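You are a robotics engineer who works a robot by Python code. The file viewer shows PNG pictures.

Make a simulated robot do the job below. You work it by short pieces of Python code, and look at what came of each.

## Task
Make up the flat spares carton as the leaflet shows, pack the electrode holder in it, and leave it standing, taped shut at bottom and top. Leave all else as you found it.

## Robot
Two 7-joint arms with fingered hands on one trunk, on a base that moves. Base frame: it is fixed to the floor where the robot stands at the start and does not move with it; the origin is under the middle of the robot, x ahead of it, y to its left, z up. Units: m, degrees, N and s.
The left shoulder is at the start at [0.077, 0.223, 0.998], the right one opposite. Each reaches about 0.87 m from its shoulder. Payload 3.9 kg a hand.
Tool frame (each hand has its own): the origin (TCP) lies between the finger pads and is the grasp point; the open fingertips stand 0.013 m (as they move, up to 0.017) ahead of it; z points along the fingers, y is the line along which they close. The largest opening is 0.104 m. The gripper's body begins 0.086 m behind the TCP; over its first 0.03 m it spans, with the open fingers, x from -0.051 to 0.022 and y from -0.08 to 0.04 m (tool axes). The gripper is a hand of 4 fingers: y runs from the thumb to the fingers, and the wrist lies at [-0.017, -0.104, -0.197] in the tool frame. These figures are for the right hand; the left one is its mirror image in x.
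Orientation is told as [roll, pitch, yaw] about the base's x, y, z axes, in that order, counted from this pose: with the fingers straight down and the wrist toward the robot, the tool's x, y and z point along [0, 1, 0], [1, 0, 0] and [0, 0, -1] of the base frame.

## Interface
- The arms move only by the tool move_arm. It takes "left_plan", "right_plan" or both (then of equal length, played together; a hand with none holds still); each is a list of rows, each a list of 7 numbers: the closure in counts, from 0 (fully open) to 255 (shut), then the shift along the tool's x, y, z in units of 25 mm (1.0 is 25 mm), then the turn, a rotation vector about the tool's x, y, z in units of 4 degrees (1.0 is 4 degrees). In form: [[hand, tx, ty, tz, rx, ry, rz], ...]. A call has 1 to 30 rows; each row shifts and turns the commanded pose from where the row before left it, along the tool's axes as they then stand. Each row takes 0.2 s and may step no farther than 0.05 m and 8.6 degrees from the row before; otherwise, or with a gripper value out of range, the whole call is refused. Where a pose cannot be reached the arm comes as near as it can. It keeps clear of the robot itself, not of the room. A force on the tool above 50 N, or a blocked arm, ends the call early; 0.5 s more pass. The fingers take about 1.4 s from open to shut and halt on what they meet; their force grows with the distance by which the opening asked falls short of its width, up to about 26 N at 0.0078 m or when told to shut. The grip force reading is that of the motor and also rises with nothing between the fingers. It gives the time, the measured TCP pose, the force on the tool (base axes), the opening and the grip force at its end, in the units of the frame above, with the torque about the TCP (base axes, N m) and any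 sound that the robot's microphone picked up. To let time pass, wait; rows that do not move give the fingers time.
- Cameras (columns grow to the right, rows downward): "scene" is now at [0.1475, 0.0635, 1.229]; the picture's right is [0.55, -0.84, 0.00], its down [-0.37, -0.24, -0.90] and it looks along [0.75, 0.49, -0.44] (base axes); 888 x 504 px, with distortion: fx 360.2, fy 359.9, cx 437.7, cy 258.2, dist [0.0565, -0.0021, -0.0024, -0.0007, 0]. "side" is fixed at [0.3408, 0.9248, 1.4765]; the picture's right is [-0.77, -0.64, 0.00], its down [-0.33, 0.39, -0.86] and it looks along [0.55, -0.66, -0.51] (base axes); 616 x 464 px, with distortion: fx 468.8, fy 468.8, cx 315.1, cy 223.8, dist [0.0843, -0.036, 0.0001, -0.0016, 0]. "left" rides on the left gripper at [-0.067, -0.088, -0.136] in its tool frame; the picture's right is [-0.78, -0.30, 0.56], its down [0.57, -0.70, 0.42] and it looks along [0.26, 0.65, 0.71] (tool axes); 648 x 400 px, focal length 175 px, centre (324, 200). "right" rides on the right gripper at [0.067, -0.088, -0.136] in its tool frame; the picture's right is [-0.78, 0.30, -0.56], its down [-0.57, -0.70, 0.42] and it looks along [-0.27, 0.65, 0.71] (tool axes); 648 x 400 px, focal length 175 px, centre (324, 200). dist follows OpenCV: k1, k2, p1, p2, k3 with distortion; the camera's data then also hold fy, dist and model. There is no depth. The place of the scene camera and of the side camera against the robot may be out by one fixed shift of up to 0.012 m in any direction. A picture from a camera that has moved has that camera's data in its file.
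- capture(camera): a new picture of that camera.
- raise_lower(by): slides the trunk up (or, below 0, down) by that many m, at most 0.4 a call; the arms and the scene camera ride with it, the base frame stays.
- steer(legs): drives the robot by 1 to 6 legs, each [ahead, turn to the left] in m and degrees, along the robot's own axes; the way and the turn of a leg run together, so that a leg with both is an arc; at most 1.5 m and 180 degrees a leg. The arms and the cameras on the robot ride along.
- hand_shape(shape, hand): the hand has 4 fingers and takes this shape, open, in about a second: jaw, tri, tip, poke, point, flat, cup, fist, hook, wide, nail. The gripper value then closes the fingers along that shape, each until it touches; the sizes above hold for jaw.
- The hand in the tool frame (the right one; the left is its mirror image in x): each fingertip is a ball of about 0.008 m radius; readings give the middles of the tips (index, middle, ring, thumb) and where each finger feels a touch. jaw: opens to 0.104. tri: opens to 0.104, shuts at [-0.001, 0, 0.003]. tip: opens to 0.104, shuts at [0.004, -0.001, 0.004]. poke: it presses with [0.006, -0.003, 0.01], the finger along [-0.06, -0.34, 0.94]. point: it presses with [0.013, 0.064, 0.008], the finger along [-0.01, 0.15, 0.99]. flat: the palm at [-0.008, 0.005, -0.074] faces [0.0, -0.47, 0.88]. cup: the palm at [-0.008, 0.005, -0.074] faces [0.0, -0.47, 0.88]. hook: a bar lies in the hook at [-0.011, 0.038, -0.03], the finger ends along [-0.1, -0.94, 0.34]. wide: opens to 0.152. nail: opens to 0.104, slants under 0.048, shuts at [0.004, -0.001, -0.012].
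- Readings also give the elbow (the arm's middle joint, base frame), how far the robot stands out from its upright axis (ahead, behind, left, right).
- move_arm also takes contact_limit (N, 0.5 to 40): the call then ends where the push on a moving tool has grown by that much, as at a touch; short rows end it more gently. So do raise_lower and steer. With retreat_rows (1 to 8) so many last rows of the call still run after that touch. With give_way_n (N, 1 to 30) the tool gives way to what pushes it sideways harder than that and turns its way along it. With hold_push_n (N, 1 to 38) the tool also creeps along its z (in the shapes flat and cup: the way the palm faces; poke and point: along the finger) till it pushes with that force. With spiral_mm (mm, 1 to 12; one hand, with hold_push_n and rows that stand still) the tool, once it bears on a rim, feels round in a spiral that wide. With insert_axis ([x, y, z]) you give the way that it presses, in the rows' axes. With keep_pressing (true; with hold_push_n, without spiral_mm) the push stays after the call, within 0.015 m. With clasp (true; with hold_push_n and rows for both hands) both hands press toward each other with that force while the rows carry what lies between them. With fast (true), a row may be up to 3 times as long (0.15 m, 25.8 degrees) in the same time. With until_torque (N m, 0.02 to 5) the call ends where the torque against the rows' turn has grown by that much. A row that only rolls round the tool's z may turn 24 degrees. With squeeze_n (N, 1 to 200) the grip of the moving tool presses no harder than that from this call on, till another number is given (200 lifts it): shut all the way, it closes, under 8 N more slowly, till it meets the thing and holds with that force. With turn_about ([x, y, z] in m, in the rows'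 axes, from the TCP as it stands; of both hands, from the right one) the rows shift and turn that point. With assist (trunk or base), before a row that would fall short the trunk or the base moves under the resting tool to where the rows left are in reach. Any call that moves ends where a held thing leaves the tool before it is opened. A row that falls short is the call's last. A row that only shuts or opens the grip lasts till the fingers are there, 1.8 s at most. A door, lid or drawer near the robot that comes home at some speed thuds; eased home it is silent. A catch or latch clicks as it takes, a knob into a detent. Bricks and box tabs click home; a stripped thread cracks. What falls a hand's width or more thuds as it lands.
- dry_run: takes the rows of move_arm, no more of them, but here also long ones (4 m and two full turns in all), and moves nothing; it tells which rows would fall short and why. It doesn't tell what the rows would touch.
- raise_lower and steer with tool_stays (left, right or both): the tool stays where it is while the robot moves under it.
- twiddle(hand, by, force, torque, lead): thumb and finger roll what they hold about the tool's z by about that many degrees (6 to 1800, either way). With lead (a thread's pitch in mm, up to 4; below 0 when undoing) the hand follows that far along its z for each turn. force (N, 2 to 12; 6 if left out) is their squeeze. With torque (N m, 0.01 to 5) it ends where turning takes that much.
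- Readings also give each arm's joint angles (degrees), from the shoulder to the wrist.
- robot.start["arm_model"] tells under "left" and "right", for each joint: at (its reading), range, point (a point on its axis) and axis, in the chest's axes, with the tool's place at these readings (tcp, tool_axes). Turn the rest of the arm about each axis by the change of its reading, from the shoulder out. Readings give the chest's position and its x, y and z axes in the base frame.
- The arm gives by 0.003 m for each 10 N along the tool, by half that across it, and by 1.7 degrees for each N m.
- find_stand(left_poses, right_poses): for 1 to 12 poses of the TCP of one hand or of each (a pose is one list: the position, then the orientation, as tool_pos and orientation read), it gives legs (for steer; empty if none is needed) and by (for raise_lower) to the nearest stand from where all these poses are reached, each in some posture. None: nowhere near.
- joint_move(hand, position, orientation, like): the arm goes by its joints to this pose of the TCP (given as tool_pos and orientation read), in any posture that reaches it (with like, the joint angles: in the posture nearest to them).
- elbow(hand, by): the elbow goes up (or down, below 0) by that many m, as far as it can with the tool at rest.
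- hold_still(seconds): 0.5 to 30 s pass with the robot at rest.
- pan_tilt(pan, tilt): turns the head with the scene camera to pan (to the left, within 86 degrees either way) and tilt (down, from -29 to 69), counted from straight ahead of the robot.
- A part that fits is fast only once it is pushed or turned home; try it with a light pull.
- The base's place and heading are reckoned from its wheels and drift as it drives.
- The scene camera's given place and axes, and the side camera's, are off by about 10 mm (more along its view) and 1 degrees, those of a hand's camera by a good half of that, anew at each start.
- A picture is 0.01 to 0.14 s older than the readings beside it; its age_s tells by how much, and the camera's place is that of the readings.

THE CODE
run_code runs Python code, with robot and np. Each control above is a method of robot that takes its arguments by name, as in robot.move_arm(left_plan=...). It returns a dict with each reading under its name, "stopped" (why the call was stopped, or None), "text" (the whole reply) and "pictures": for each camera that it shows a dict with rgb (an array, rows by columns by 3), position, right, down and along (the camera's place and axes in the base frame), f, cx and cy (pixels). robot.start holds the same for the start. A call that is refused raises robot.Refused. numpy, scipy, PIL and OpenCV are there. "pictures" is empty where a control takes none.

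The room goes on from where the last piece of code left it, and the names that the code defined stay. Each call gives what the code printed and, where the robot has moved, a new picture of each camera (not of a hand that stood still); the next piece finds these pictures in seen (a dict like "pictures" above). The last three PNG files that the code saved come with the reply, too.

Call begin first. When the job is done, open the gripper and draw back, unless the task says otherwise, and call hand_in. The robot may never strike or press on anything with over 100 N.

Request:
begin()

```text
The code runs in /workdir/runs/start0.
time_s: 0.0
left_tool_pos: [0.4513, 0.3751, 0.9964]
left_orientation: [0.1, 0.0, 0.1]
left_wrist_force: [0.7, -0.7, -0.7]
left_torque: [0.01, 0.01, -0.03]
left_finger_gap: 0.1037
left_gripper_force: 0.1
left_shape: jaw
left_fingertips: [[-0.0124, 0.0587, 0.0029], [0.0113, 0.0608, 0.004], [0.0346, 0.0599, -0.0004], [-0.0005, -0.0602, 0.0012]]
left_joint angles: [19.9, 64.7, 27.0, 130.1, 72.9, -111.9, 31.9]
left_elbow: [0.1632, 0.4848, 0.9086]
right_tool_pos: [0.5014, -0.0542, 1.0739]
right_orientation: [0.0, -0.1, 0.0]
right_wrist_force: [0.1, -0.3, 0.3]
right_torque: [-0.01, -0.01, -0.01]
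right_finger_gap: 0.1036
right_gripper_force: 0.1
right_shape: jaw
right_fingertips: [[0.0118, 0.0591, 0.0027], [-0.0104, 0.0599, 0.0033], [-0.0354, 0.059, -0.0001], [-0.0001, -0.0602, 0.0007]]
right_joint angles: [85.3, 49.4, -36.2, 118.4, 73.0, -115.2, 74.9]
right_elbow: [0.3431, -0.3493, 1.0586]
trunk travel left (down, up): [-0.45, 0.49]
robot x, y, heading: [-0.0008, -0.0037, 0.1]
stands out: [0.58, 0.242, 0.563, 0.424]
chest position: [-0.0013, 0.0006, 0.9973]
chest axes: [[1.0, 0.0, -0.0002], [0.0, 1.0, -0.0001], [0.0002, 0.0001, 1.0]]
head pan, tilt: [33.0, 26.2]
at 0 s; pictures: scene, right, left, side
```

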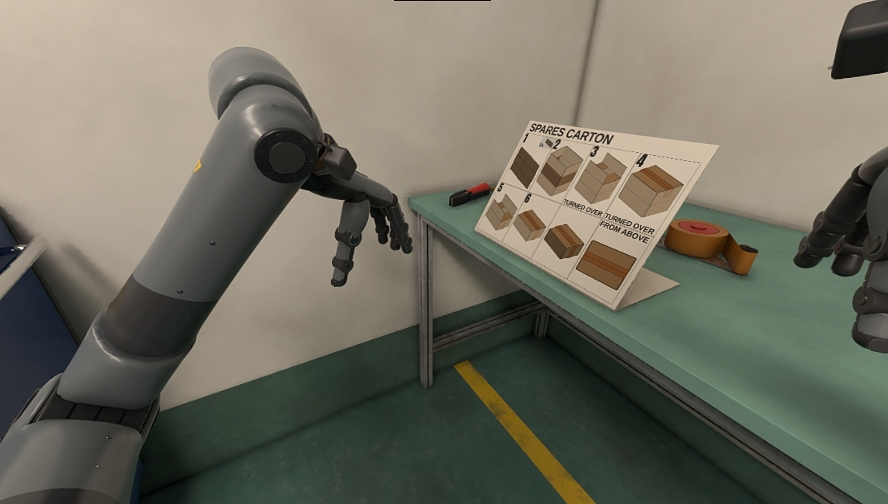

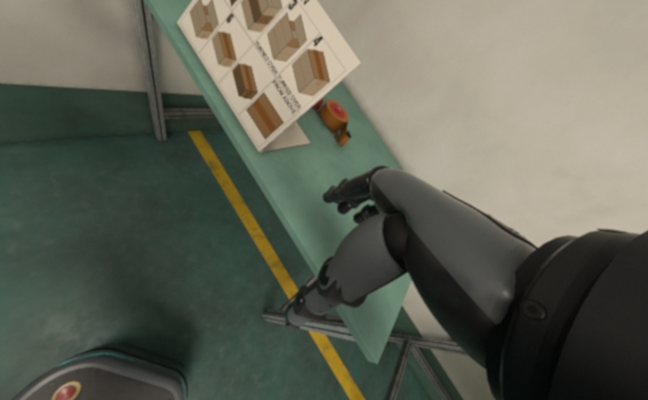

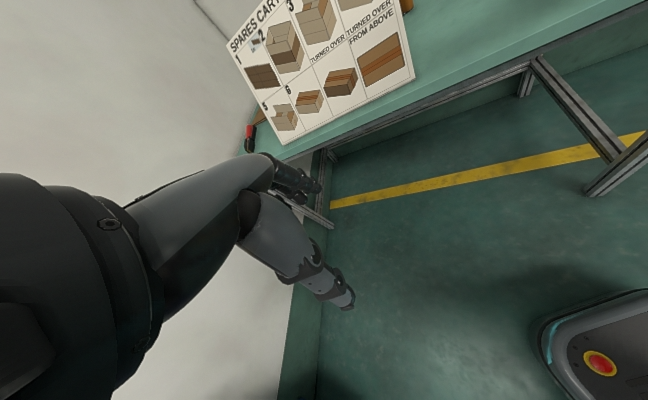

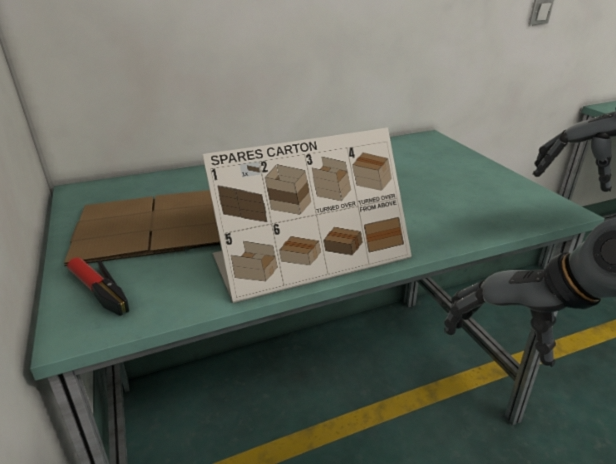

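```python
import time, datetime
from PIL import Image
import cv2
print(robot.start.keys())
for k,v in robot.start['pictures'].items():
    print(k, {a:(b if a!='rgb' else b.shape) for a,b in v.items()})
print(robot.start['arm_model'])
def crop(img, box, s, name):
    im=Image.fromarray(img).crop(box)
    im=im.resize((int(im.width*s),int(im.height*s)),Image.LANCZOS); im.save(name)
P=robot.start['pictures']
crop(P['scene']['rgb'],(440,100,780,320),4,'a.png')
crop(P['side']['rgb'],(40,110,440,330),3.5,'b.png')
print([m for m in dir(robot) if not m.startswith('_')])
```

```text
dict_keys(['stopped', 'text', 'time_s', 'left_tool_pos', 'left_orientation', 'left_wrist_force', 'left_torque', 'left_finger_gap', 'left_gripper_force', 'left_shape', 'left_fingertips', 'left_joint angles', 'left_elbow', 'right_tool_pos', 'right_orientation', 'right_wrist_force', 'right_torque', 'right_finger_gap', 'right_gripper_force', 'right_shape', 'right_fingertips', 'right_joint angles', 'right_elbow', 'trunk travel left (down, up)', 'robot x, y, heading', 'stands out', 'chest position', 'chest axes', 'head pan, tilt', 'pictures', 'arm_model'])
scene {'position': array([0.1475, 0.0635, 1.229 ]), 'right': array([ 0.5452, -0.8383,  0.    ]), 'down': array([-0.3701, -0.2407, -0.8973]), 'along': array([ 0.7522,  0.4892, -0.4415]), 'f': 360.2, 'cx': 437.7, 'cy': 258.2, 'fy': 359.9, 'dist': array([ 0.0565, -0.0021, -0.0024, -0.0007,  0.    ]), 'model': 'radial', 'age_s': 0.097, 'rgb': (504, 888, 3)}
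right {'position': array([0.4151, 0.0134, 1.2112]), 'right': array([ 0.296 , -0.7751,  0.5582]), 'down': array([-0.7024, -0.5727, -0.4228]), 'along': array([ 0.6474, -0.267 , -0.7139]), 'f': 175.4, 'cx': 324.0, 'cy': 200.0, 'age_s': 0.104, 'rgb': (400, 648, 3)}
left {'position': array([0.3642, 0.3081, 1.1325]), 'right': array([-0.2967, -0.7763, -0.5562]), 'down': array([-0.7015,  0.5724, -0.4246]), 'along': array([ 0.648 ,  0.2642, -0.7143]), 'f': 175.4, 'cx': 324.0, 'cy': 200.0, 'age_s': 0.114, 'rgb': (400, 648, 3)}
side {'position': array([0.3408, 0.9248, 1.4765]), 'right': array([-0.7703, -0.6377,  0.    ]), 'down': array([-0.3263,  0.3942, -0.8591]), 'along': array([ 0.5478, -0.6618, -0.5118]), 'f': 468.8, 'cx': 315.1, 'cy': 223.8, 'fy': 468.8, 'dist': array([ 0.0843, -0.036 ,  0.0001, -0.0016,  0.    ]), 'model': 'radial', 'age_s': 0.108, 'rgb': (464, 616, 3)}
{'left': {'at': [19.87, 64.68, 27.03, 130.15, 72.87, -111.86, 31.9], 'range': [[-66.0, 170.0], [-23.0, 147.0], [-147.0, 147.0], [2.0, 144.0], [-164.0, 164.0], [-115.0, 115.0], [-172.0, 172.0]], 'point': [[0.0698, 0.1534, 0.0001], [0.0768, 0.2226, 0.0013], [0.0968, 0.3, -0.0325], [0.1648, 0.4838, -0.091], [0.2281, 0.4528, -0.0026], [0.348, 0.3914, 0.1958], [0.3811, 0.3914, 0.1519]], 'axis': [[0.0, -0.9553, -0.2956], [0.9404, -0.1005, 0.3249], [-0.2298, -0.8921, 0.3891], [0.6508, -0.4381, -0.6201], [-0.405, 0.4905, -0.7716], [-0.422, -0.8489, -0.3182], [-0.6019, -0.0001, 0.7986]], 'slides': [False, False, False, False, False, False, False], 'tcp': [0.4525, 0.3746, -0.0007], 'tool_axes': [[0.0, 1.0, 0.0001], [1.0, 0.0, 0.0001], [0.0001, 0.0001, -1.0]]}, 'right': {'at': [85.31, 49.36, -36.2, 118.39, 73.0, -115.17, 74.95], 'range': [[-66.0, 170.0], [-23.0, 147.0], [-147.0, 147.0], [2.0, 144.0], [-164.0, 164.0], [-115.0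, 115.0], [-172.0, 172.0]], 'point': [[0.0698, -0.1536, 0.0001], [0.0903, -0.2176, 0.0181], [0.1635, -0.2635, 0.026], [0.3456, -0.3495, 0.0623], [0.3657, -0.258, 0.1256], [0.3975, -0.0715, 0.2728], [0.4306, -0.0715, 0.2289]], 'axis': [[0.0, -0.9554, 0.2954], [-0.0816, -0.2944, -0.9522], [0.8436, -0.5291, 0.0914], [-0.3801, -0.4683, 0.7976], [-0.0675, 0.8741, 0.481], [0.771, -0.2603, 0.5812], [0.6018, -0.0005, -0.7987]], 'slides': [False, False, False, False, False, False, False], 'tcp': [0.5019, -0.0548, 0.0763], 'tool_axes': [[0.0008, 1.0, -0.0001], [1.0, -0.0008, 0.0], [0.0, -0.0001, -1.0]]}}
['Refused', 'start']
at 0 s; pictures: a.png, b.png
```

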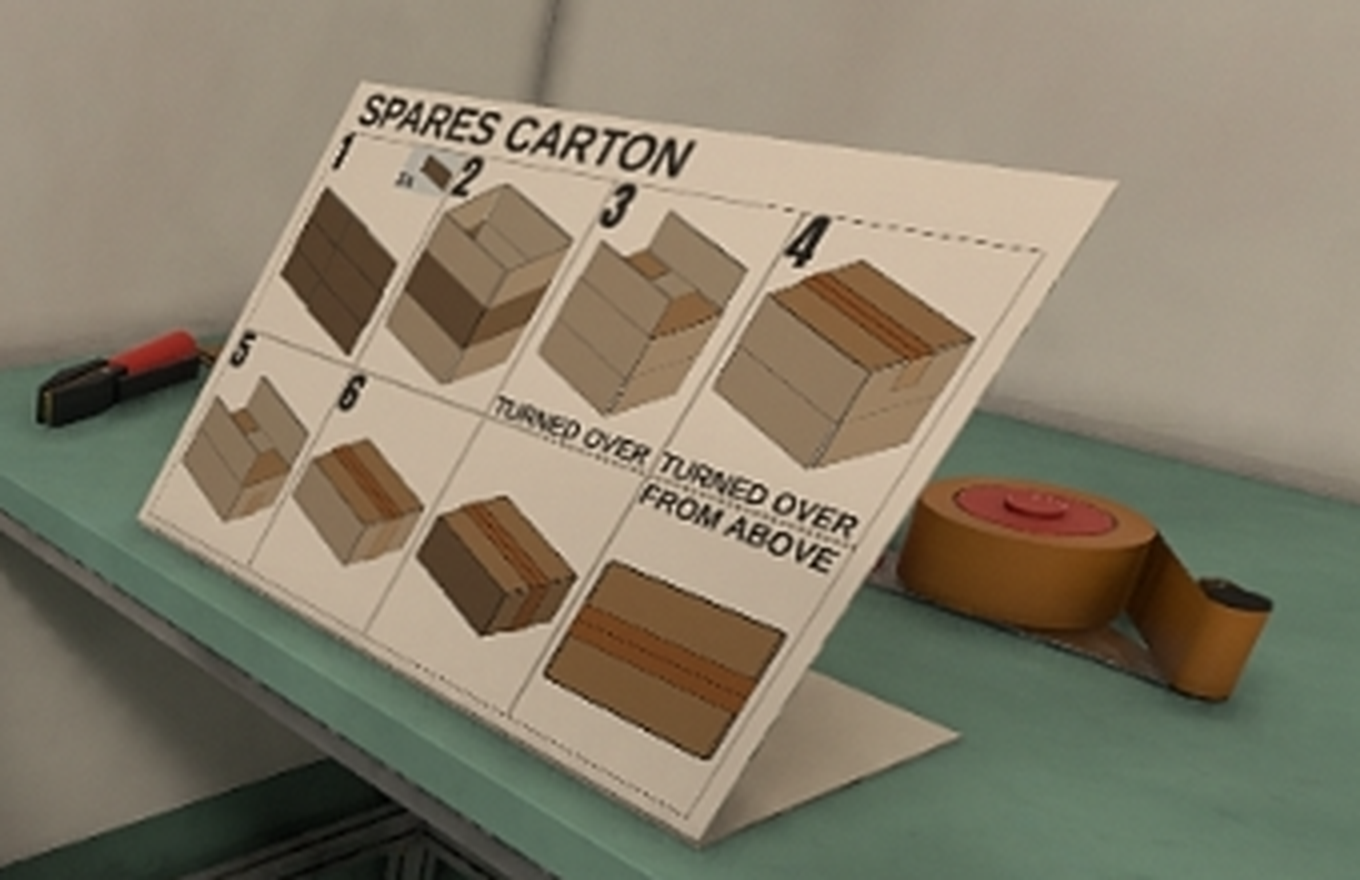

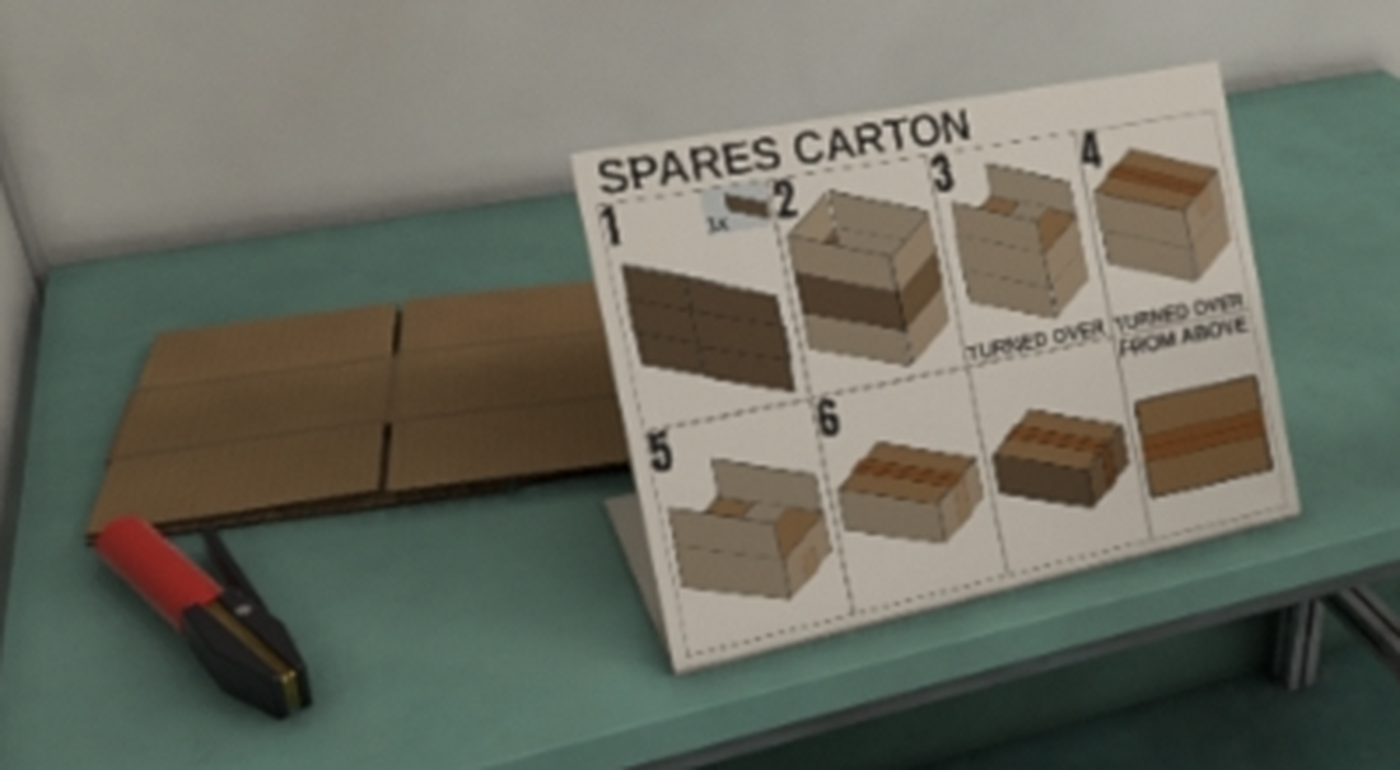

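```python
from scipy.spatial.transform import Rotation as Rot
np.set_printoptions(precision=4, suppress=True, linewidth=160)
def Kof(c):
    return np.array([[c['f'],0,c['cx']],[0,c.get('fy',c['f']),c['cy']],[0,0,1.]])
def Dof(c):
    return np.array(c.get('dist',np.zeros(5)),float)
def Rof(c):
    return np.array([c['right'],c['down'],c['along']],float)
def ray(c,uv):
    p=cv2.undistortPoints(np.array(uv,float).reshape(-1,1,2),Kof(c),Dof(c)).reshape(-1,2)[0]
    d=Rof(c).T@np.array([p[0],p[1],1.]); return np.array(c['position'],float), d/np.linalg.norm(d)
def proj(c,X):
    X=np.array(X,float).reshape(-1,3)
    Y=(X-np.array(c['position']))@Rof(c).T
    uv,_=cv2.projectPoints(Y,np.zeros(3),np.zeros(3),Kof(c),Dof(c))
    return uv.reshape(-1,2)
def onz(c,uv,z):
    o,d=ray(c,uv); return o+d*(z-o[2])/d[2]
def onplane(c,uv,p,n):
    o,d=ray(c,uv); n=np.array(n,float); return o+d*((np.array(p)-o)@n)/(d@n)
def tri(*obs):
    A=np.zeros((3,3));b=np.zeros(3); rs=[]
    for c,uv in obs:
        o,d=ray(c,uv); M=np.eye(3)-np.outer(d,d); A+=M; b+=M@o; rs.append((o,M))
    X=np.linalg.solve(A,b)
    return X, np.array([np.linalg.norm(M@(X-o)) for o,M in rs])
S0=P['scene'];D0=P['side'];L0=P['left'];R0=P['right']
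print('corner',tri((S0,(408,198)),(D0,(30,372))))
print('leaf TL',tri((S0,(530,120.5)),(D0,(203.5,154)),(L0,(226,43))))
print('leaf TR',tri((S0,(719.5,145.5)),(D0,(388.5,128)),(R0,(361,63))))
print('leaf BL',tri((S0,(474.5,230)),(D0,(233,302)),(L0,(283,146))))
print('leaf BR',tri((S0,(614.5,310)),(D0,(411.5,257)),(L0,(416,80)),(R0,(260,152))))
```

```text
corner (array([1.066 , 0.7881, 0.8684]), array([0.0126, 0.0126]))
leaf TL (array([1.0641, 0.3956, 1.126 ]), array([0.012 , 0.0066, 0.0055]))
leaf TR (array([0.8701, 0.0221, 1.1208]), array([0.0108, 0.0055, 0.0062]))
leaf BL (array([0.9325, 0.4679, 0.8662]), array([0.0141, 0.0048, 0.0094]))
leaf BR (array([0.7422, 0.0951, 0.86  ]), array([0.0151, 0.0056, 0.0076, 0.0073]))
at 0 s; pictures: none, as the robot has not moved
```

```python
ims=[]
for pan,tilt in [(-10,25),(-60,25),(80,30)]:
    r=robot.pan_tilt(pan=pan,tilt=tilt)
    c=robot.capture(camera='scene')
    print(c.keys() if pan==-10 else '')
    ims.append(c)
for i,c in enumerate(ims):
    Image.fromarray(c['pictures']['scene']['rgb']).save(f'p{i}.png')
print(r['text'])
r=robot.pan_tilt(pan=5,tilt=30)
```

```text
dict_keys(['stopped', 'text', 'taken', 'pictures'])


time_s: 5.7
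left_tool_pos: [0.4512, 0.3751, 0.9964]
left_orientation: [0.1, 0.0, 0.1]
left_wrist_force: [-0.4, -0.5, 0.0]
left_torque: [0.02, 0.0, 0.01]
left_finger_gap: 0.1037
left_gripper_force: 0.1
left_shape: jaw
left_fingertips: [[-0.0124, 0.0587, 0.0029], [0.0113, 0.0608, 0.004], [0.0346, 0.0599, -0.0004], [-0.0005, -0.0602, 0.0012]]
left_joint angles: [19.9, 64.7, 27.0, 130.1, 72.9, -111.9, 31.9]
left_elbow: [0.1632, 0.4848, 0.9086]
right_tool_pos: [0.5014, -0.0542, 1.074]
right_orientation: [0.0, -0.1, 0.0]
right_wrist_force: [0.6, 0.6, 1.1]
right_torque: [-0.02, 0.01, 0.04]
right_finger_gap: 0.1036
right_gripper_force: 0.0
right_shape: jaw
right_fingertips: [[0.0118, 0.0591, 0.0027], [-0.0104, 0.0599, 0.0033], [-0.0354, 0.059, -0.0001], [-0.0001, -0.0602, 0.0007]]
right_joint angles: [85.3, 49.4, -36.2, 118.4, 73.0, -115.2, 74.9]
right_elbow: [0.3431, -0.3493, 1.0586]
trunk travel left (down, up): [-0.45, 0.49]
robot x, y, heading: [-0.0008, -0.0037, 0.1]
stands out: [0.58, 0.242, 0.563, 0.424]
chest position: [-0.0014, 0.0006, 0.9973]
chest axes: [[1.0, 0.0, -0.0001], [0.0, 1.0, -0.0001], [0.0001, 0.0001, 1.0]]
head pan, tilt: [80.0, 30.0]
at 8 s; pictures: scene, side, p0.png, p1.png, p2.png
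```

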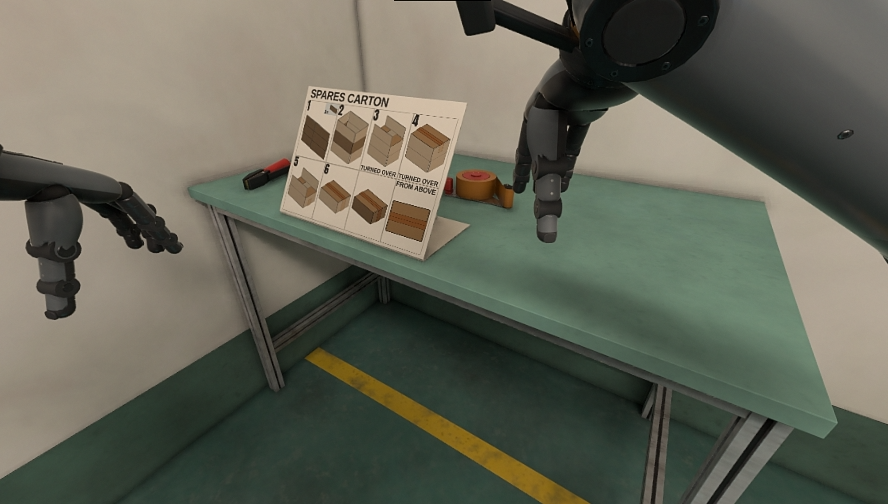

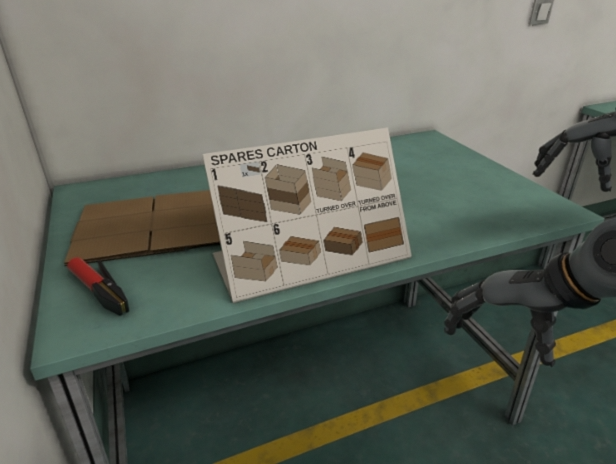

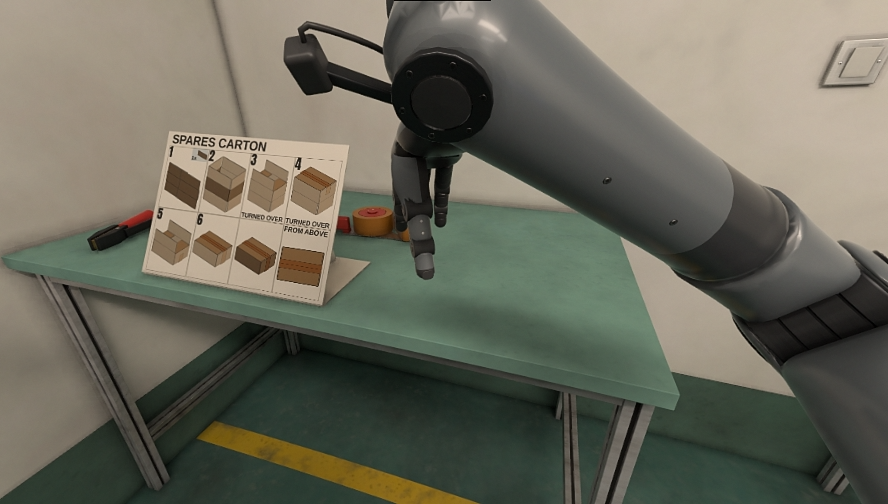

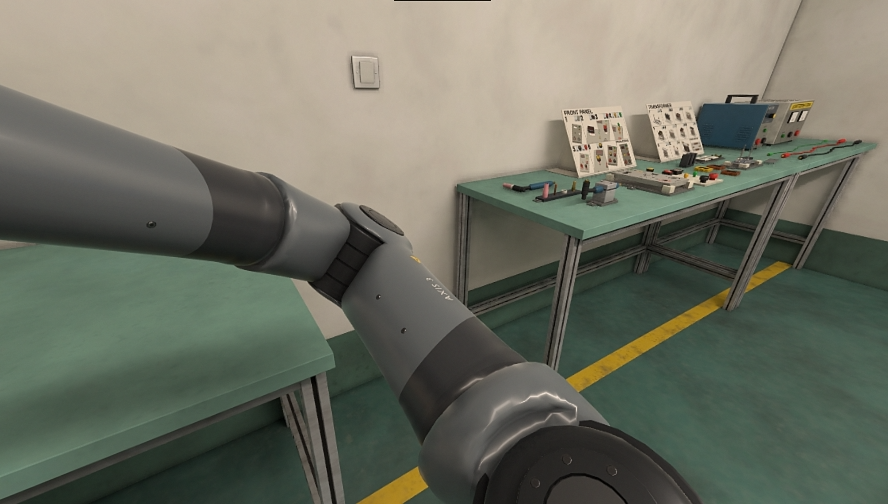

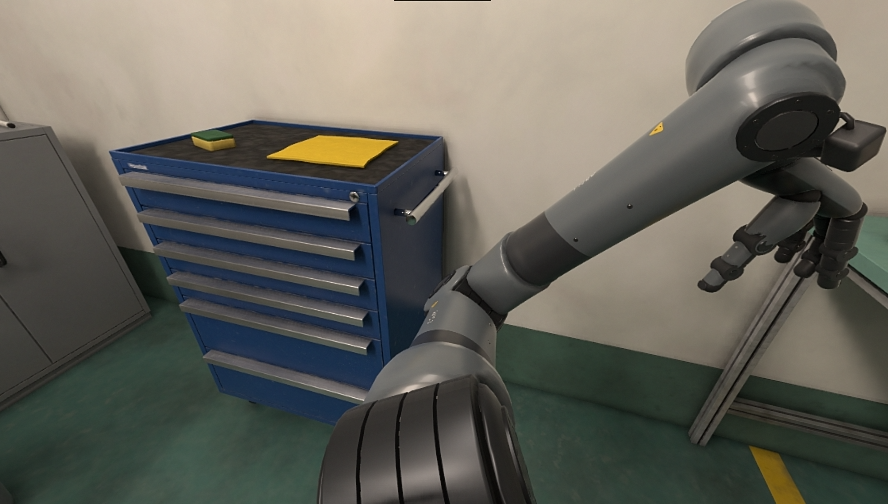

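```python
S1=seen['scene']
print(onz(S1,(836,422),0.86), onz(S1,(765,202),0.86), onz(S1,(188,188),0.86))
print(tri((S1,(765,202)),(D0,(436,130))))
r=robot.raise_lower(by=0.38)
print(r['text'])
```

```text
[ 0.4701 -0.3948  0.86  ] [ 1.1486 -0.7533  0.86  ] [1.1254 0.8206 0.86  ]
(array([ 1.09  , -0.7057,  0.8715]), array([0.0102, 0.0102]))
time_s: 12.9
left_tool_pos: [0.4539, 0.3759, 1.3747]
left_orientation: [0.1, 0.0, 0.1]
left_wrist_force: [0.3, 0.9, 0.2]
left_torque: [-0.01, -0.01, -0.02]
left_finger_gap: 0.1037
left_gripper_force: 0.0
left_shape: jaw
left_fingertips: [[-0.0124, 0.0587, 0.0029], [0.0113, 0.0608, 0.004], [0.0346, 0.0599, -0.0004], [-0.0005, -0.0602, 0.0012]]
left_joint angles: [19.7, 64.7, 27.0, 130.2, 72.9, -111.8, 31.9]
left_elbow: [0.1648, 0.4831, 1.2856]
right_tool_pos: [0.5023, -0.0539, 1.4527]
right_orientation: [0.0, -0.1, 0.0]
right_wrist_force: [0.1, -0.5, 0.3]
right_torque: [0.0, 0.01, -0.01]
right_finger_gap: 0.1036
right_gripper_force: 0.1
right_shape: jaw
right_fingertips: [[0.0118, 0.0591, 0.0027], [-0.0104, 0.0599, 0.0033], [-0.0353, 0.06, -0.0004], [-0.0001, -0.0602, 0.0007]]
right_joint angles: [85.1, 49.3, -36.1, 118.4, 72.8, -115.2, 74.9]
right_elbow: [0.3481, -0.3474, 1.4416]
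trunk travel left (down, up): [-0.83, 0.11]
robot x, y, heading: [-0.0008, -0.0037, 0.1]
stands out: [0.58, 0.242, 0.563, 0.423]
chest position: [0.0018, 0.0003, 1.3771]
chest axes: [[1.0, 0.0, -0.0003], [0.0, 1.0, -0.0002], [0.0003, 0.0002, 1.0]]
head pan, tilt: [5.1, 30.0]
at 13 s; pictures: scene, right, left, side
```

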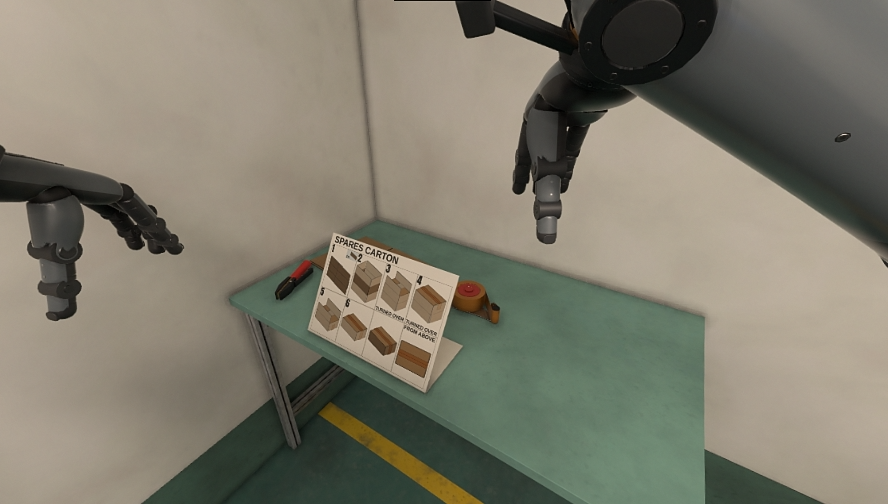

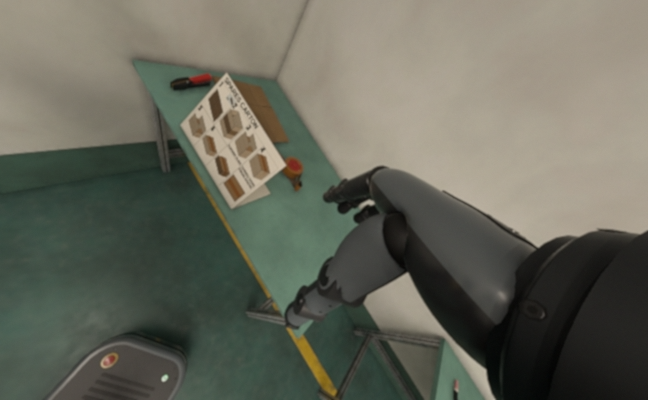

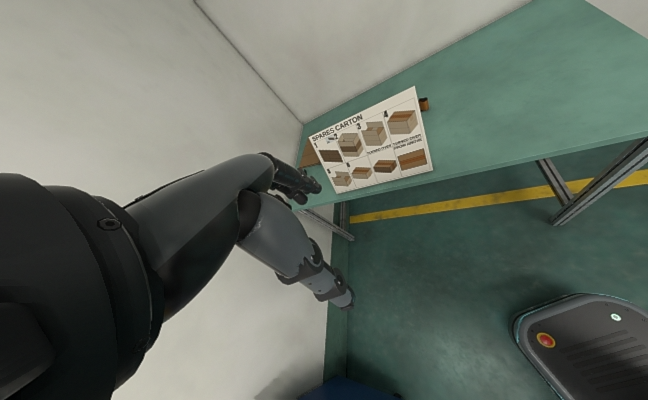

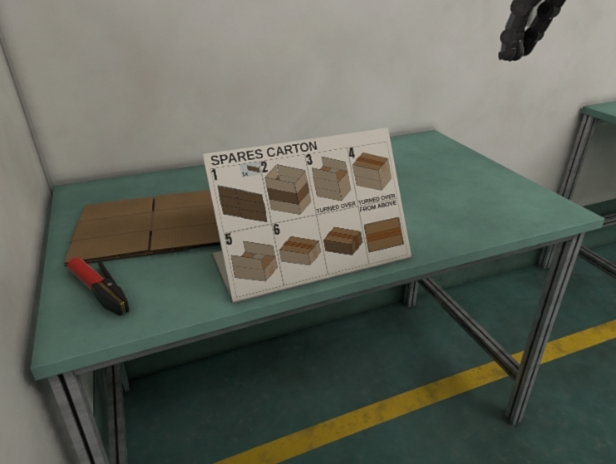

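```python
S2=seen['scene'];D2=seen['side']
A,_=tri((S1,(188,188)),(S2,(230,299)),(D2,(30,371))); print('NL',A,_)
B,_=tri((S1,(836,422)),(D2,(605,218))); print('NR',B,_)
C,_=tri((S1,(765,202)),(S2,(705,318)),(D2,(436,130))); print('FR',C,_)
D,_=tri((S2,(378,219)),(D2,(52,186))); print('FL',D,_)
for nm,uv in [('NL',(30,371)),('NR',(605,218)),('FR',(436,130)),('FL',(52,186))]:
    print(nm,onz(D2,uv,0.86))
print(np.degrees(np.arctan2(*(A-B)[1::-1])), np.linalg.norm(A-B), np.linalg.norm(C-B))
```

```text
NL [1.0786 0.7865 0.8679] [0.0093 0.0096 0.0186]
NR [ 0.4519 -0.3739  0.8674] [0.0102 0.0102]
FR [ 1.1031 -0.7171  0.8722] [0.0045 0.0134 0.0174]
FL [1.7437 0.443  0.8701] [0.0179 0.0179]
NL [1.06  0.792 0.86 ]
NR [ 0.4467 -0.3687  0.86  ]
FR [ 1.0912 -0.7076  0.86  ]
FL [1.7223 0.4477 0.86  ]
61.62607451575514 1.3187754496765365 0.7361571563294957
at 13 s; pictures: none, as the robot has not moved
```

```python
TH=np.radians(-28.0)
RT=np.array([[np.cos(TH),-np.sin(TH),0],[np.sin(TH),np.cos(TH),0],[0,0,1.]])  # table->base
def toT(p): return np.array(p,float)@RT
def toB(p): return np.array(p,float)@RT.T
for nm,uv in [('c NL',(65,263)),('c FL',(85,205)),('slot near',(150,251)),('slot far',(154,197)),('crease1 L',(71,242)),('crease2 L',(78,220.5)),('hold tail',(72,262)),('hold tip',(125,310))]:
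    print(nm,toT(onz(D2,uv,0.865)))
for nm,uv in [('roll',(470,290)),('roller',(496,315)),('stand rear',(463,346))]:
    print(nm,toT(onz(S2,uv,0.89 if nm!='stand rear' else 0.865)))
c=ims[2]['pictures']['scene']
for uv in [(375,188),(443,137),(110,152),(452,174),(412,218)]:
    print('cab',toT(onz(c,uv,0.95)))
print('cab floor',toT(onz(c,(250,405),0.0)))
print('wall floor', toT(onz(c,(600,412),0.0)))
print([toT(x) for x in (A,B,C,D)])
crop(seen['right']['rgb'],(150,50,330,220),6,'a.png')
crop(S2['rgb'],(420,250,540,350),8,'b.png')
```

```text
c NL [0.8692 1.1561 0.865 ]
c FL [1.1413 1.1174 0.865 ]
slot near [0.8474 0.983  0.865 ]
slot far [1.1216 0.945  0.865 ]
crease1 L [0.9567 1.1465 0.865 ]
crease2 L [1.059  1.1332 0.865 ]
hold tail [0.8676 1.1425 0.865 ]
hold tip [0.6554 1.047  0.865 ]
roll [1.0497 0.5465 0.89  ]
roller [0.9754 0.4147 0.89  ]
stand rear [0.8253 0.4457 0.865 ]
cab [-0.369   0.8364  0.95  ]
cab [-0.3842  1.4014  0.95  ]
cab [-1.187   0.8563  0.95  ]
cab [-0.2332  0.9926  0.95  ]
cab [-0.2284  0.7066  0.95  ]
cab floor [-0.9876  0.8182  0.    ]
wall floor [0.3172 1.2065 0.    ]
[array([0.5831, 1.2008, 0.8679]), array([ 0.5745, -0.1179,  0.8674]), array([ 1.3107, -0.1153,  0.8722]), array([1.3316, 1.2097, 0.8701])]
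at 13 s; pictures: a.png, b.png
```

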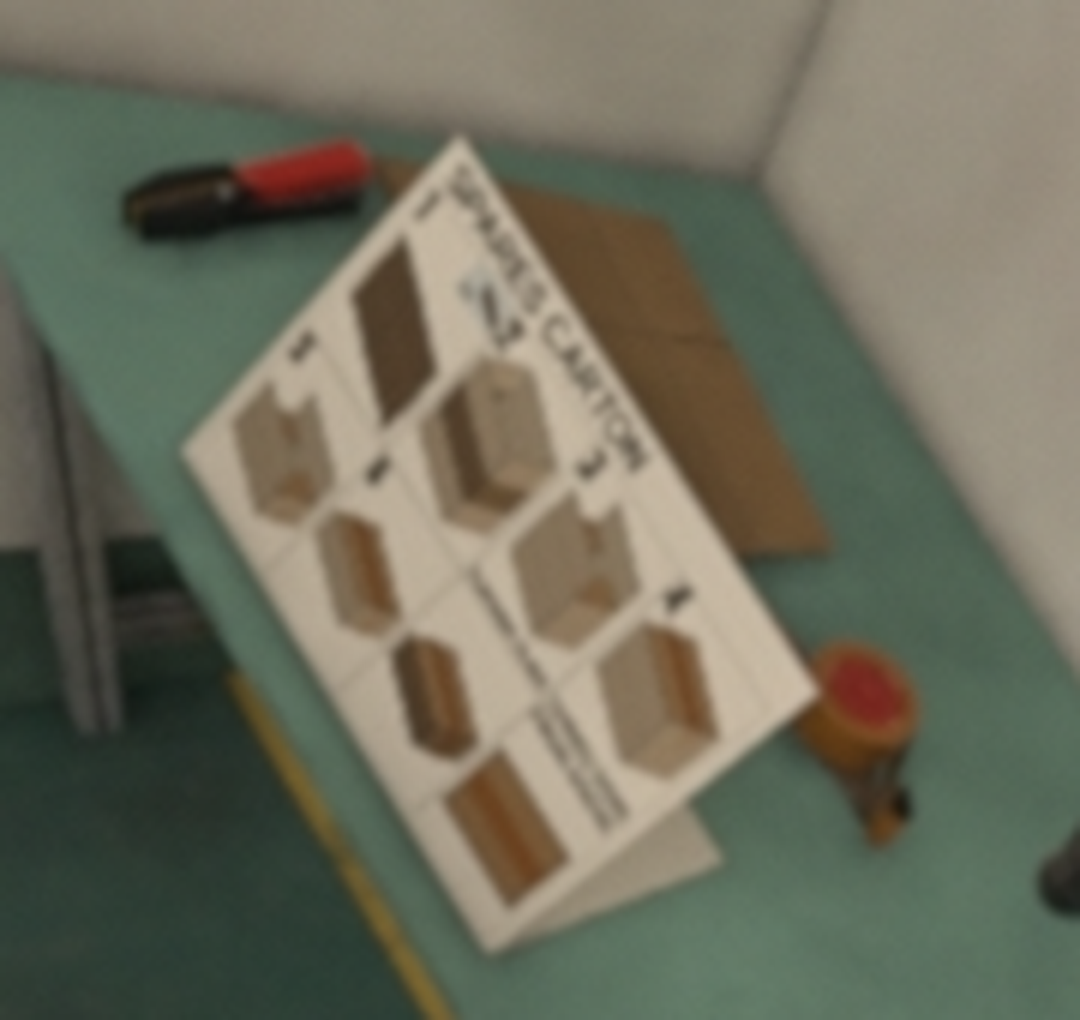

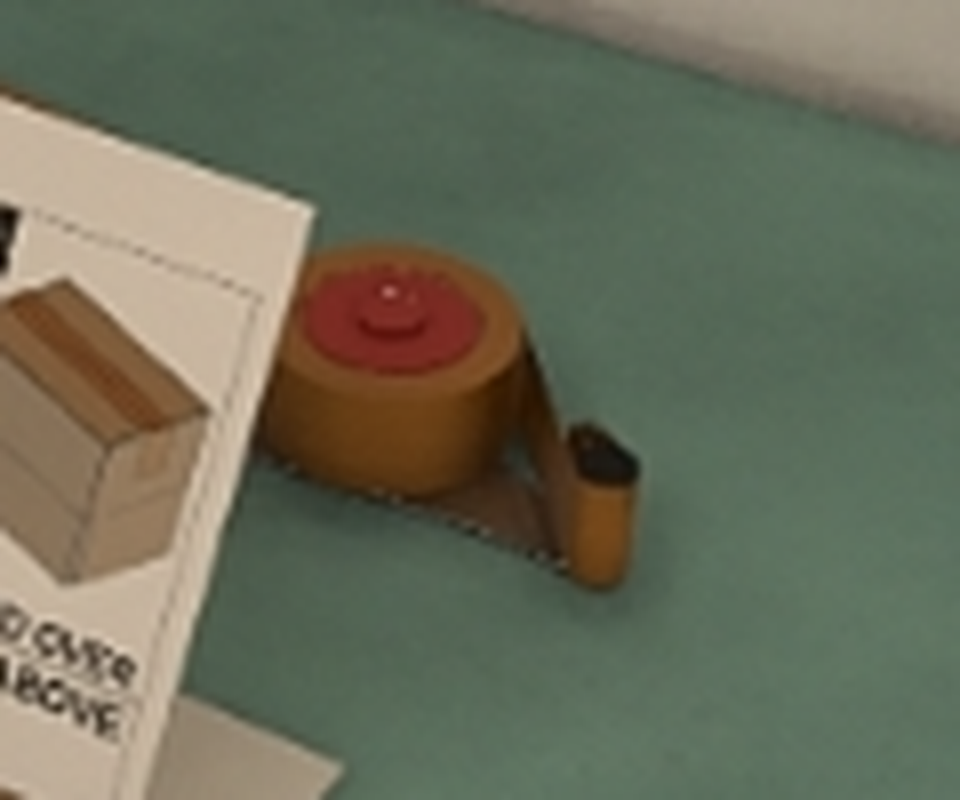

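```python
lib = r'''
import numpy as np, cv2, time
from PIL import Image, ImageDraw
from scipy.spatial.transform import Rotation as Rot, Slerp
RZ0=np.array([[0,1,0],[1,0,0],[0,0,-1.]]).T
def ori2R(o): return Rot.from_euler('xyz',o,degrees=True).as_matrix()@RZ0
def R2ori(R): return Rot.from_matrix(R@RZ0.T).as_euler('xyz',degrees=True)
def rot(ax,deg):
    if isinstance(ax,str): ax={'x':[1,0,0],'y':[0,1,0],'z':[0,0,1]}[ax]
    ax=np.array(ax,float); return Rot.from_rotvec(ax/np.linalg.norm(ax)*np.radians(deg)).as_matrix()
def unit(v):
    v=np.array(v,float); return v/np.linalg.norm(v)
def Rzy(z,y):
    z=unit(z); y=np.array(y,float); y=unit(y-z*(y@z)); return np.array([np.cross(y,z),y,z]).T
ST={'last':None,'grip':{'left':0,'right':0}}
def upd(r):
    if 'left_tool_pos' in r:
        if ST['last'] is None: ST['last']={}
        ST['last'].update({k:v for k,v in r.items() if k!='pictures'})
    return r
def pose(h,r=None):
    r=r or ST['last']
    return toT(r[h+'_tool_pos']), RT.T@ori2R(r[h+'_orientation'])
def force(h,r=None):
    r=r or ST['last']; return toT(r[h+'_wrist_force'])
def torque(h,r=None):
    r=r or ST['last']; return toT(r[h+'_torque'])
def tips(h,r=None):
    r=r or ST['last']; p,R=pose(h,r); return p+np.array(r[h+'_fingertips'])@R.T
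def basepose(r=None):
    r=r or ST['last']; x,y,a=r['robot x, y, heading']; p=toT([x,y,0]); return np.array([p[0],p[1],a-np.degrees(TH)])
def camT(c):
    c=dict(c)
    for k in ('position','right','down','along'): c[k]=toT(c[k])
    return c
def cap(name):
    return camT(robot.capture(camera=name)['pictures'][name])
STD={'time_s','trunk travel left (down, up)','robot x, y, heading','stands out','chest position','chest axes','head pan, tilt'}
for _h in ('left','right'):
    for _k in ('tool_pos','orientation','wrist_force','torque','finger_gap','gripper_force','shape','fingertips','joint angles','elbow'): STD.add(_h+'_'+_k)
def extra(r):
    return [l for l in r['text'].split('\n') if l.split(':')[0] not in STD]
def show(r=None,hands=('left','right')):
    r=r or ST['last']
    if isinstance(hands,str): hands=(hands,)
    for h in hands:
        if h+'_tool_pos' not in r: continue
        p,R=pose(h,r)
        print(f"{h[0].upper()} p{np.round(p,4)} z{np.round(R[:,2],2)} y{np.round(R[:,1],2)} F{np.round(force(h,r),1)} T{np.round(torque(h,r),2)} gap {r[h+'_finger_gap']} gf {r[h+'_gripper_force']} q{np.round(r[h+'_joint angles']).astype(int)}")
    e=extra(r)
    if r.get('stopped') or e: print('  t',r.get('time_s'),'stopped:',r.get('stopped'),e)
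def interp(p0,R0,p1,R1,n):
    rv=Rot.from_matrix(R0.T@R1).as_rotvec()
    return [(p0+(p1-p0)*k/n, R0@Rot.from_rotvec(rv*k/n).as_matrix()) for k in range(1,n+1)]
def nsteps(p0,R0,p1,R1,step,ang):
    return max(1,int(np.ceil(max(np.linalg.norm(p1-p0)/step, np.degrees(Rot.from_matrix(R0.T@R1).magnitude())/ang)-1e-9)))
def torows(p0,R0,seq,g):
    rows=[]
    for i,(p,R) in enumerate(seq):
        gi=g[i] if hasattr(g,'__len__') else g
        rows.append([float(gi)]+list(map(float,R0.T@(p-p0)/0.025))+list(map(float,np.degrees(Rot.from_matrix(R0.T@R).as_rotvec())/4)))
        p0,R0=p,R
    return rows
def path(p0,R0,wps,step=0.03,ang=6):
    seq=[]
    for p,R in wps:
        p=np.array(p,float) if p is not None else p0; R=R if R is not None else R0
        seq+=interp(p0,R0,p,R,nsteps(p0,R0,p,R,step,ang)); p0,R0=p,R
    return seq
def runrows(plans,**kw):
    n=len(next(iter(plans.values())))
    for i in range(0,n,30):
        r=upd(robot.move_arm(**{h+'_plan':v[i:i+30] for h,v in plans.items()},**kw))
        for h,v in plans.items(): ST['grip'][h]=v[i:i+30][-1][0]
        if r['stopped']: break
    return r
def go(h,p=None,R=None,g=None,step=0.03,ang=6,wps=None,still=0,quiet=False,**kw):
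    p0,R0=pose(h); g=ST['grip'][h] if g is None else g
    seq=path(p0,R0,wps or [(p,R)],step,ang); seq+= [seq[-1]]*still
    r=runrows({h:torows(p0,R0,seq,g)},**kw)
    if not quiet: show(r,h)
    return r
def rel(h,d=(0,0,0),dR=None,about=None,**kw):
    p0,R0=pose(h)
    if dR is None: return go(h,p0+np.array(d,float),R0,**kw)
    c=p0 if about is None else np.array(about,float)
    rv=Rot.from_matrix(dR).as_rotvec(); n=max(1,int(np.ceil(np.degrees(np.linalg.norm(rv))/kw.get('ang',6)-1e-9)))
    wps=[]
    for k in range(1,n+1):
        Q=Rot.from_rotvec(rv*k/n).as_matrix(); wps.append((c+Q@(p0-c)+np.array(d,float)*k/n,Q@R0))
    return go(h,wps=wps,**kw)
def go2(wl,wr,gl=None,gr=None,step=0.03,ang=6,still=0,quiet=False,**kw):
    pl,Rl=pose('left'); pr,Rr=pose('right'); a=(pl,Rl);b=(pr,Rr); sl=[];sr=[]
    for (p1,R1),(p2,R2) in zip(wl,wr):
        p1=a[0] if p1 is None else np.array(p1,float); R1=a[1] if R1 is None else R1
        p2=b[0] if p2 is None else np.array(p2,float); R2=b[1] if R2 is None else R2
        n=max(nsteps(*a,p1,R1,step,ang),nsteps(*b,p2,R2,step,ang))
        sl+=interp(*a,p1,R1,n); sr+=interp(*b,p2,R2,n); a=(p1,R1); b=(p2,R2)
    sl+=[sl[-1]]*still; sr+=[sr[-1]]*still
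    gl=ST['grip']['left'] if gl is None else gl; gr=ST['grip']['right'] if gr is None else gr
    r=runrows({'left':torows(pl,Rl,sl,gl),'right':torows(pr,Rr,sr,gr)},**kw)
    if not quiet: show(r)
    return r
def grip(h,g,n=1,quiet=False,**kw):
    r=runrows({h:[[float(g),0,0,0,0,0,0]]*n},**kw)
    if not quiet: show(r,h)
    return r
def shape(h,s):
    r=upd(robot.hand_shape(shape=s,hand=h)); ST['grip'][h]=0; return r
def dry(h,wps):
    p0,R0=pose(h); seq=[]; a=(p0,R0)
    for p,R in wps:
        p=np.array(p,float); n=nsteps(*a,p,R,1.0,90); seq+=interp(*a,p,R,n); a=(p,R)
    r=robot.dry_run(**{h+'_plan':torows(p0,R0,seq,ST['grip'][h])}); return r['text']
def jmove(h,p,R,like=None):
    kw={} if like is None else {'like':[float(x) for x in like]}
    r=upd(robot.joint_move(hand=h,position=[float(x) for x in toB(p)],orientation=[float(x) for x in R2ori(RT@R)],**kw)); show(r,h); return r
def still(s=0.5,hands=('left','right')):
    r=upd(robot.hold_still(seconds=s)); show(r,hands); return r
def look(p):
    r=ST['last']; b=basepose(); c=toT(r['chest position'])+np.array([0.12*np.cos(np.radians(b[2])),0.12*np.sin(np.radians(b[2])),0.25]); d=np.array(p)-c
    pan=np.degrees(np.arctan2(d[1],d[0]))-b[2]; tilt=np.degrees(np.arctan2(-d[2],np.hypot(d[0],d[1])))
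    return upd(robot.pan_tilt(pan=float(np.clip((pan+180)%360-180,-85,85)),tilt=float(np.clip(tilt,-28,68))))
# arm model
AM=robot.start['arm_model']
def fk(h,q):
    m=AM[h]; R=np.eye(3); t=np.zeros(3); pts=[];axs=[]
    for i in range(7):
        a=np.array(m['axis'][i]); a=a/np.linalg.norm(a); p=np.array(m['point'][i])
        pts.append(R@p+t); axs.append(R@a)
        th=np.radians(q[i]-m['at'][i]); K=np.array([[0,-a[2],a[1]],[a[2],0,-a[0]],[-a[1],a[0],0]])
        Q=np.eye(3)+np.sin(th)*K+(1-np.cos(th))*K@K
        t=R@(p-Q@p)+t; R=R@Q
    return R@np.array(m['tcp'])+t, R@np.array(m['tool_axes']).T, np.array(pts), np.array(axs)
def chestT(base=None,z=None):
    b=basepose() if base is None else base; z=ST['last']['chest position'][2] if z is None else z
    return np.array([b[0],b[1],z]), rot('z',b[2])
def ik(h,p,R,q0,base=None,z=None,iters=80,margin=3,pull=0.0):
    c,Rc=chestT(base,z); pt=Rc.T@(np.array(p,float)-c); Rt=Rc.T@R
    rg=np.array(AM[h]['range']); lo=rg[:,0]+margin; hi=rg[:,1]-margin; q=np.clip(np.array(q0,float),lo,hi)
    for it in range(iters):
        pp,RR,pts,axs=fk(h,q)
        e=np.r_[pt-pp,0.25*Rot.from_matrix(Rt@RR.T).as_rotvec()]
        if np.linalg.norm(e)<3e-4: break
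        J=np.r_[np.cross(axs,pp-pts).T,0.25*axs.T]
        act=np.ones(7,bool)
        for _ in range(3):
            Ja=J*act; dq=Ja.T@np.linalg.solve(Ja@Ja.T+1e-4*np.eye(6)+0.01*(e@e)*np.eye(6),e)
            bad=((q<=lo+1e-6)&(dq<0))|((q>=hi-1e-6)&(dq>0))
            if not bad.any(): break
            act&=~bad
        dq=np.degrees(dq); s=np.abs(dq).max(); dq*=min(1,15/max(s,1e-9)); q=np.clip(q+dq,lo,hi)
    return q,np.linalg.norm(e),c+pts@Rc.T
def iks(h,p,R,base=None,z=None,n=12,seed=0,margin=3):
    rs=np.random.RandomState(seed); rg=np.array(AM[h]['range']); out=[]
    for k in range(n):
        q0=ST['last'][h+'_joint angles'] if k==0 else rg[:,0]+(rg[:,1]-rg[:,0])*(0.15+0.7*rs.rand(7))
        q,e,pts=ik(h,p,R,q0,base,z,margin=margin)
        if e<2e-3: out.append((float(np.minimum(q-rg[:,0],rg[:,1]-q).min()),q,pts))
    out.sort(key=lambda x:-x[0]); return out
def zoom(c,box,s,name,pts=None,lines=None,grid=0):
    im=Image.fromarray(c['rgb']).crop(box); im=im.resize((int(im.width*s),int(im.height*s)),Image.BICUBIC); d=ImageDraw.Draw(im)
    f=lambda uv:((uv[0]-box[0]+0.5)*s,(uv[1]-box[1]+0.5)*s)
    if grid:
        for u in range((box[0]//grid+1)*grid,box[2],grid): d.line([(f((u,0))[0],0),(f((u,0))[0],10)],fill=(255,255,0)); d.text((f((u,0))[0]+2,10),str(u),fill=(255,255,0))
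        for v in range((box[1]//grid+1)*grid,box[3],grid): d.line([(0,f((0,v))[1]),(10,f((0,v))[1])],fill=(255,255,0)); d.text((12,f((0,v))[1]-5),str(v),fill=(255,255,0))
    if pts is not None:
        for uv in proj(c,pts):
            x,y=f(uv); d.ellipse([x-3,y-3,x+3,y+3],outline=(0,255,255))
    for L in (lines or []):
        L=np.array(L,float); L=np.concatenate([np.linspace(L[i],L[i+1],8) for i in range(len(L)-1)])
        d.line([f(uv) for uv in proj(c,L)],fill=(0,255,255))
    im.save(name)
def rectify(c,o,ex,ey,xr,yr,res,name=None,grid=0.02):
    xs=np.arange(xr[0],xr[1],res); ys=np.arange(yr[1],yr[0],-res); X,Y=np.meshgrid(xs,ys)
    Pn=np.array(o,float)+X[...,None]*np.array(ex,float)+Y[...,None]*np.array(ey,float)
    Yc=(Pn.reshape(-1,3)-c['position'])@Rof(c).T; x=Yc[:,0]/Yc[:,2]; y=Yc[:,1]/Yc[:,2]; k1,k2,p1,p2,k3=Dof(c); r2=x*x+y*y
    m=1+k1*r2+k2*r2*r2; xd=x*m+2*p1*x*y+p2*(r2+2*x*x); yd=y*m+p1*(r2+2*y*y)+2*p2*x*y; K=Kof(c)
    u=(K[0,0]*xd+K[0,2]); v=(K[1,1]*yd+K[1,2]); u[(Yc[:,2]<0.01)|(r2>6)]=-10
    im=Image.fromarray(cv2.remap(c['rgb'],u.reshape(X.shape).astype('f4'),v.reshape(X.shape).astype('f4'),cv2.INTER_CUBIC))
    if grid:
        d=ImageDraw.Draw(im)
        for gx in np.arange(np.ceil(xr[0]/grid)*grid,xr[1],grid):
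            px=(gx-xr[0])/res; d.text((px+2,2),f'{gx:.2f}',fill=(255,255,0))
            for gy in np.arange(np.ceil(yr[0]/grid)*grid,yr[1],grid):
                py=(yr[1]-gy)/res; d.line([(px-2,py),(px+2,py)],fill=(255,255,0)); d.line([(px,py-2),(px,py+2)],fill=(255,255,0))
        for gy in np.arange(np.ceil(yr[0]/grid)*grid,yr[1],grid): d.text((2,(yr[1]-gy)/res-5),f'{gy:.2f}',fill=(255,255,0))
    if name: im.save(name)
    return im
def topview(c,z,Xr,Yr,res,name,grid=0.05):
    # picture: up = +X (bench depth), right = -Y ; top labels are -Y
    return rectify(c,[0,0,z],[0,-1,0],[1,0,0],(-Yr[1],-Yr[0]),Xr,res,name,grid)
'''
open('lib.py','w').write(lib); exec(lib)
upd(r); show()
for h in ('left','right'):
    p,R,pts,axs=fk(h,r[h+'_joint angles']); c,Rc=chestT(); print(c+Rc@p, (c+pts@Rc.T)[[1,3,5,6]])
    p,R,pts,axs=fk(h,np.zeros(7)); print(p,R,pts,axs,sep='\n')
```

```text
L p[0.2243 0.545  1.3747] z[-0.  0. -1.] y[ 0.88  0.47 -0.  ] F[-0.2  0.9  0.2] T[-0.   -0.01 -0.02] gap 0.1037 gf 0.0 q[  20   65   27  130   73 -112   32]
R p[0.4688 0.1882 1.4527] z[ 0.  0. -1.] y[0.88 0.47 0.  ] F[ 0.3 -0.4  0.3] T[-0.    0.01 -0.01] gap 0.1036 gf 0.1 q[  85   49  -36  118   73 -115   75]
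[0.2237 0.5398 1.3753] [[-0.0361  0.2289  1.3784]
 [-0.082   0.5006  1.2859]
 [ 0.124   0.5056  1.5721]
 [ 0.1531  0.5211  1.5281]]
[ 0.035   0.2678 -0.8496]
[[-0.0001  0.7986 -0.6018]
 [ 1.      0.0001 -0.    ]
 [ 0.     -0.6018 -0.7986]]
[[ 0.0698  0.1534  0.0001]
 [ 0.0698  0.223   0.0001]
 [ 0.0699  0.2229 -0.0867]
 [ 0.0996  0.2229 -0.289 ]
 [ 0.0698  0.223  -0.3981]
 [ 0.0698  0.2846 -0.6298]
 [ 0.0698  0.2846 -0.6848]]
[[ 0.     -0.9553 -0.2956]
 [ 1.     -0.      0.0002]
 [-0.0002 -0.0001  1.    ]
 [ 0.0001 -1.     -0.0001]
 [-0.0002 -0.0001  1.    ]
 [ 0.     -1.     -0.0001]
 [-0.     -0.0001  1.    ]]
[0.4703 0.1843 1.4528] [[ 0.1832 -0.1531  1.3951]
 [ 0.4707 -0.1492  1.4384]
 [ 0.386   0.1204  1.6493]
 [ 0.4152  0.1359  1.6054]]
[ 0.0352 -0.2678 -0.8497]
[[-0.0002  0.7989 -0.6015]
 [ 1.      0.0002  0.    ]
 [ 0.0002 -0.6015 -0.7989]]
[[ 0.0698 -0.1536  0.0001]
 [ 0.0698 -0.2232  0.0001]
 [ 0.0698 -0.2231 -0.0867]
 [ 0.0997 -0.2231 -0.2891]
 [ 0.0699 -0.2231 -0.3982]
 [ 0.07   -0.2846 -0.6299]
 [ 0.07   -0.2846 -0.6849]]
[[ 0.     -0.9554  0.2954]
 [-1.     -0.     -0.0002]
 [ 0.0003  0.0001 -1.    ]
 [ 0.     -1.     -0.0001]
 [ 0.0003  0.0001 -1.    ]
 [ 0.0001 -1.     -0.0001]
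 [ 0.0004  0.0002 -1.    ]]
at 13 s; pictures: none, as the robot has not moved
```

```python
def loc(p,R=None):
    c,Rc=chestT(); return (c+Rc@np.array(p,float)) if R is None else (c+Rc@np.array(p,float),Rc@R)
Rf=Rzy([0.5,0,-0.866],[1,0,0])
for h,s in (('left',1),('right',-1)):
    p,R=loc([0.42,0.22*s,-0.08],Rf)
    print(dry(h,[(p,R)]))
    for m,q,pts in iks(h,p,R)[:5]: print(round(m),q.round(),(pts[3]-chestT()[0])@chestT()[1])
```

```text
left hand would fall short: row 1 (row 1: joint 4 at its end (1 is at the shoulder); short by 0.122 m and 20.0 degrees; the last pose is in reach with the trunk moved by -0.1 m; with assist the robot looks for a place from which the rows are in reach)
left fingertips at the last pose, as now bent (base frame): [[0.47, 0.204, 1.326], [0.471, 0.227, 1.326], [0.469, 0.251, 1.329], [0.366, 0.216, 1.268]]
right hand would fall short: row 1 (row 1: joint 4, 6 at its end (1 is at the shoulder); short by 0.142 m and 17.0 degrees; the last pose is in reach with the trunk moved by -0.1 m; with assist the robot looks for a place from which the rows are in reach)
right fingertips at the last pose, as now bent (base frame): [[0.472, -0.212, 1.325], [0.473, -0.235, 1.324], [0.471, -0.259, 1.328], [0.367, -0.224, 1.267]]
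at 13 s; pictures: scene, side
```

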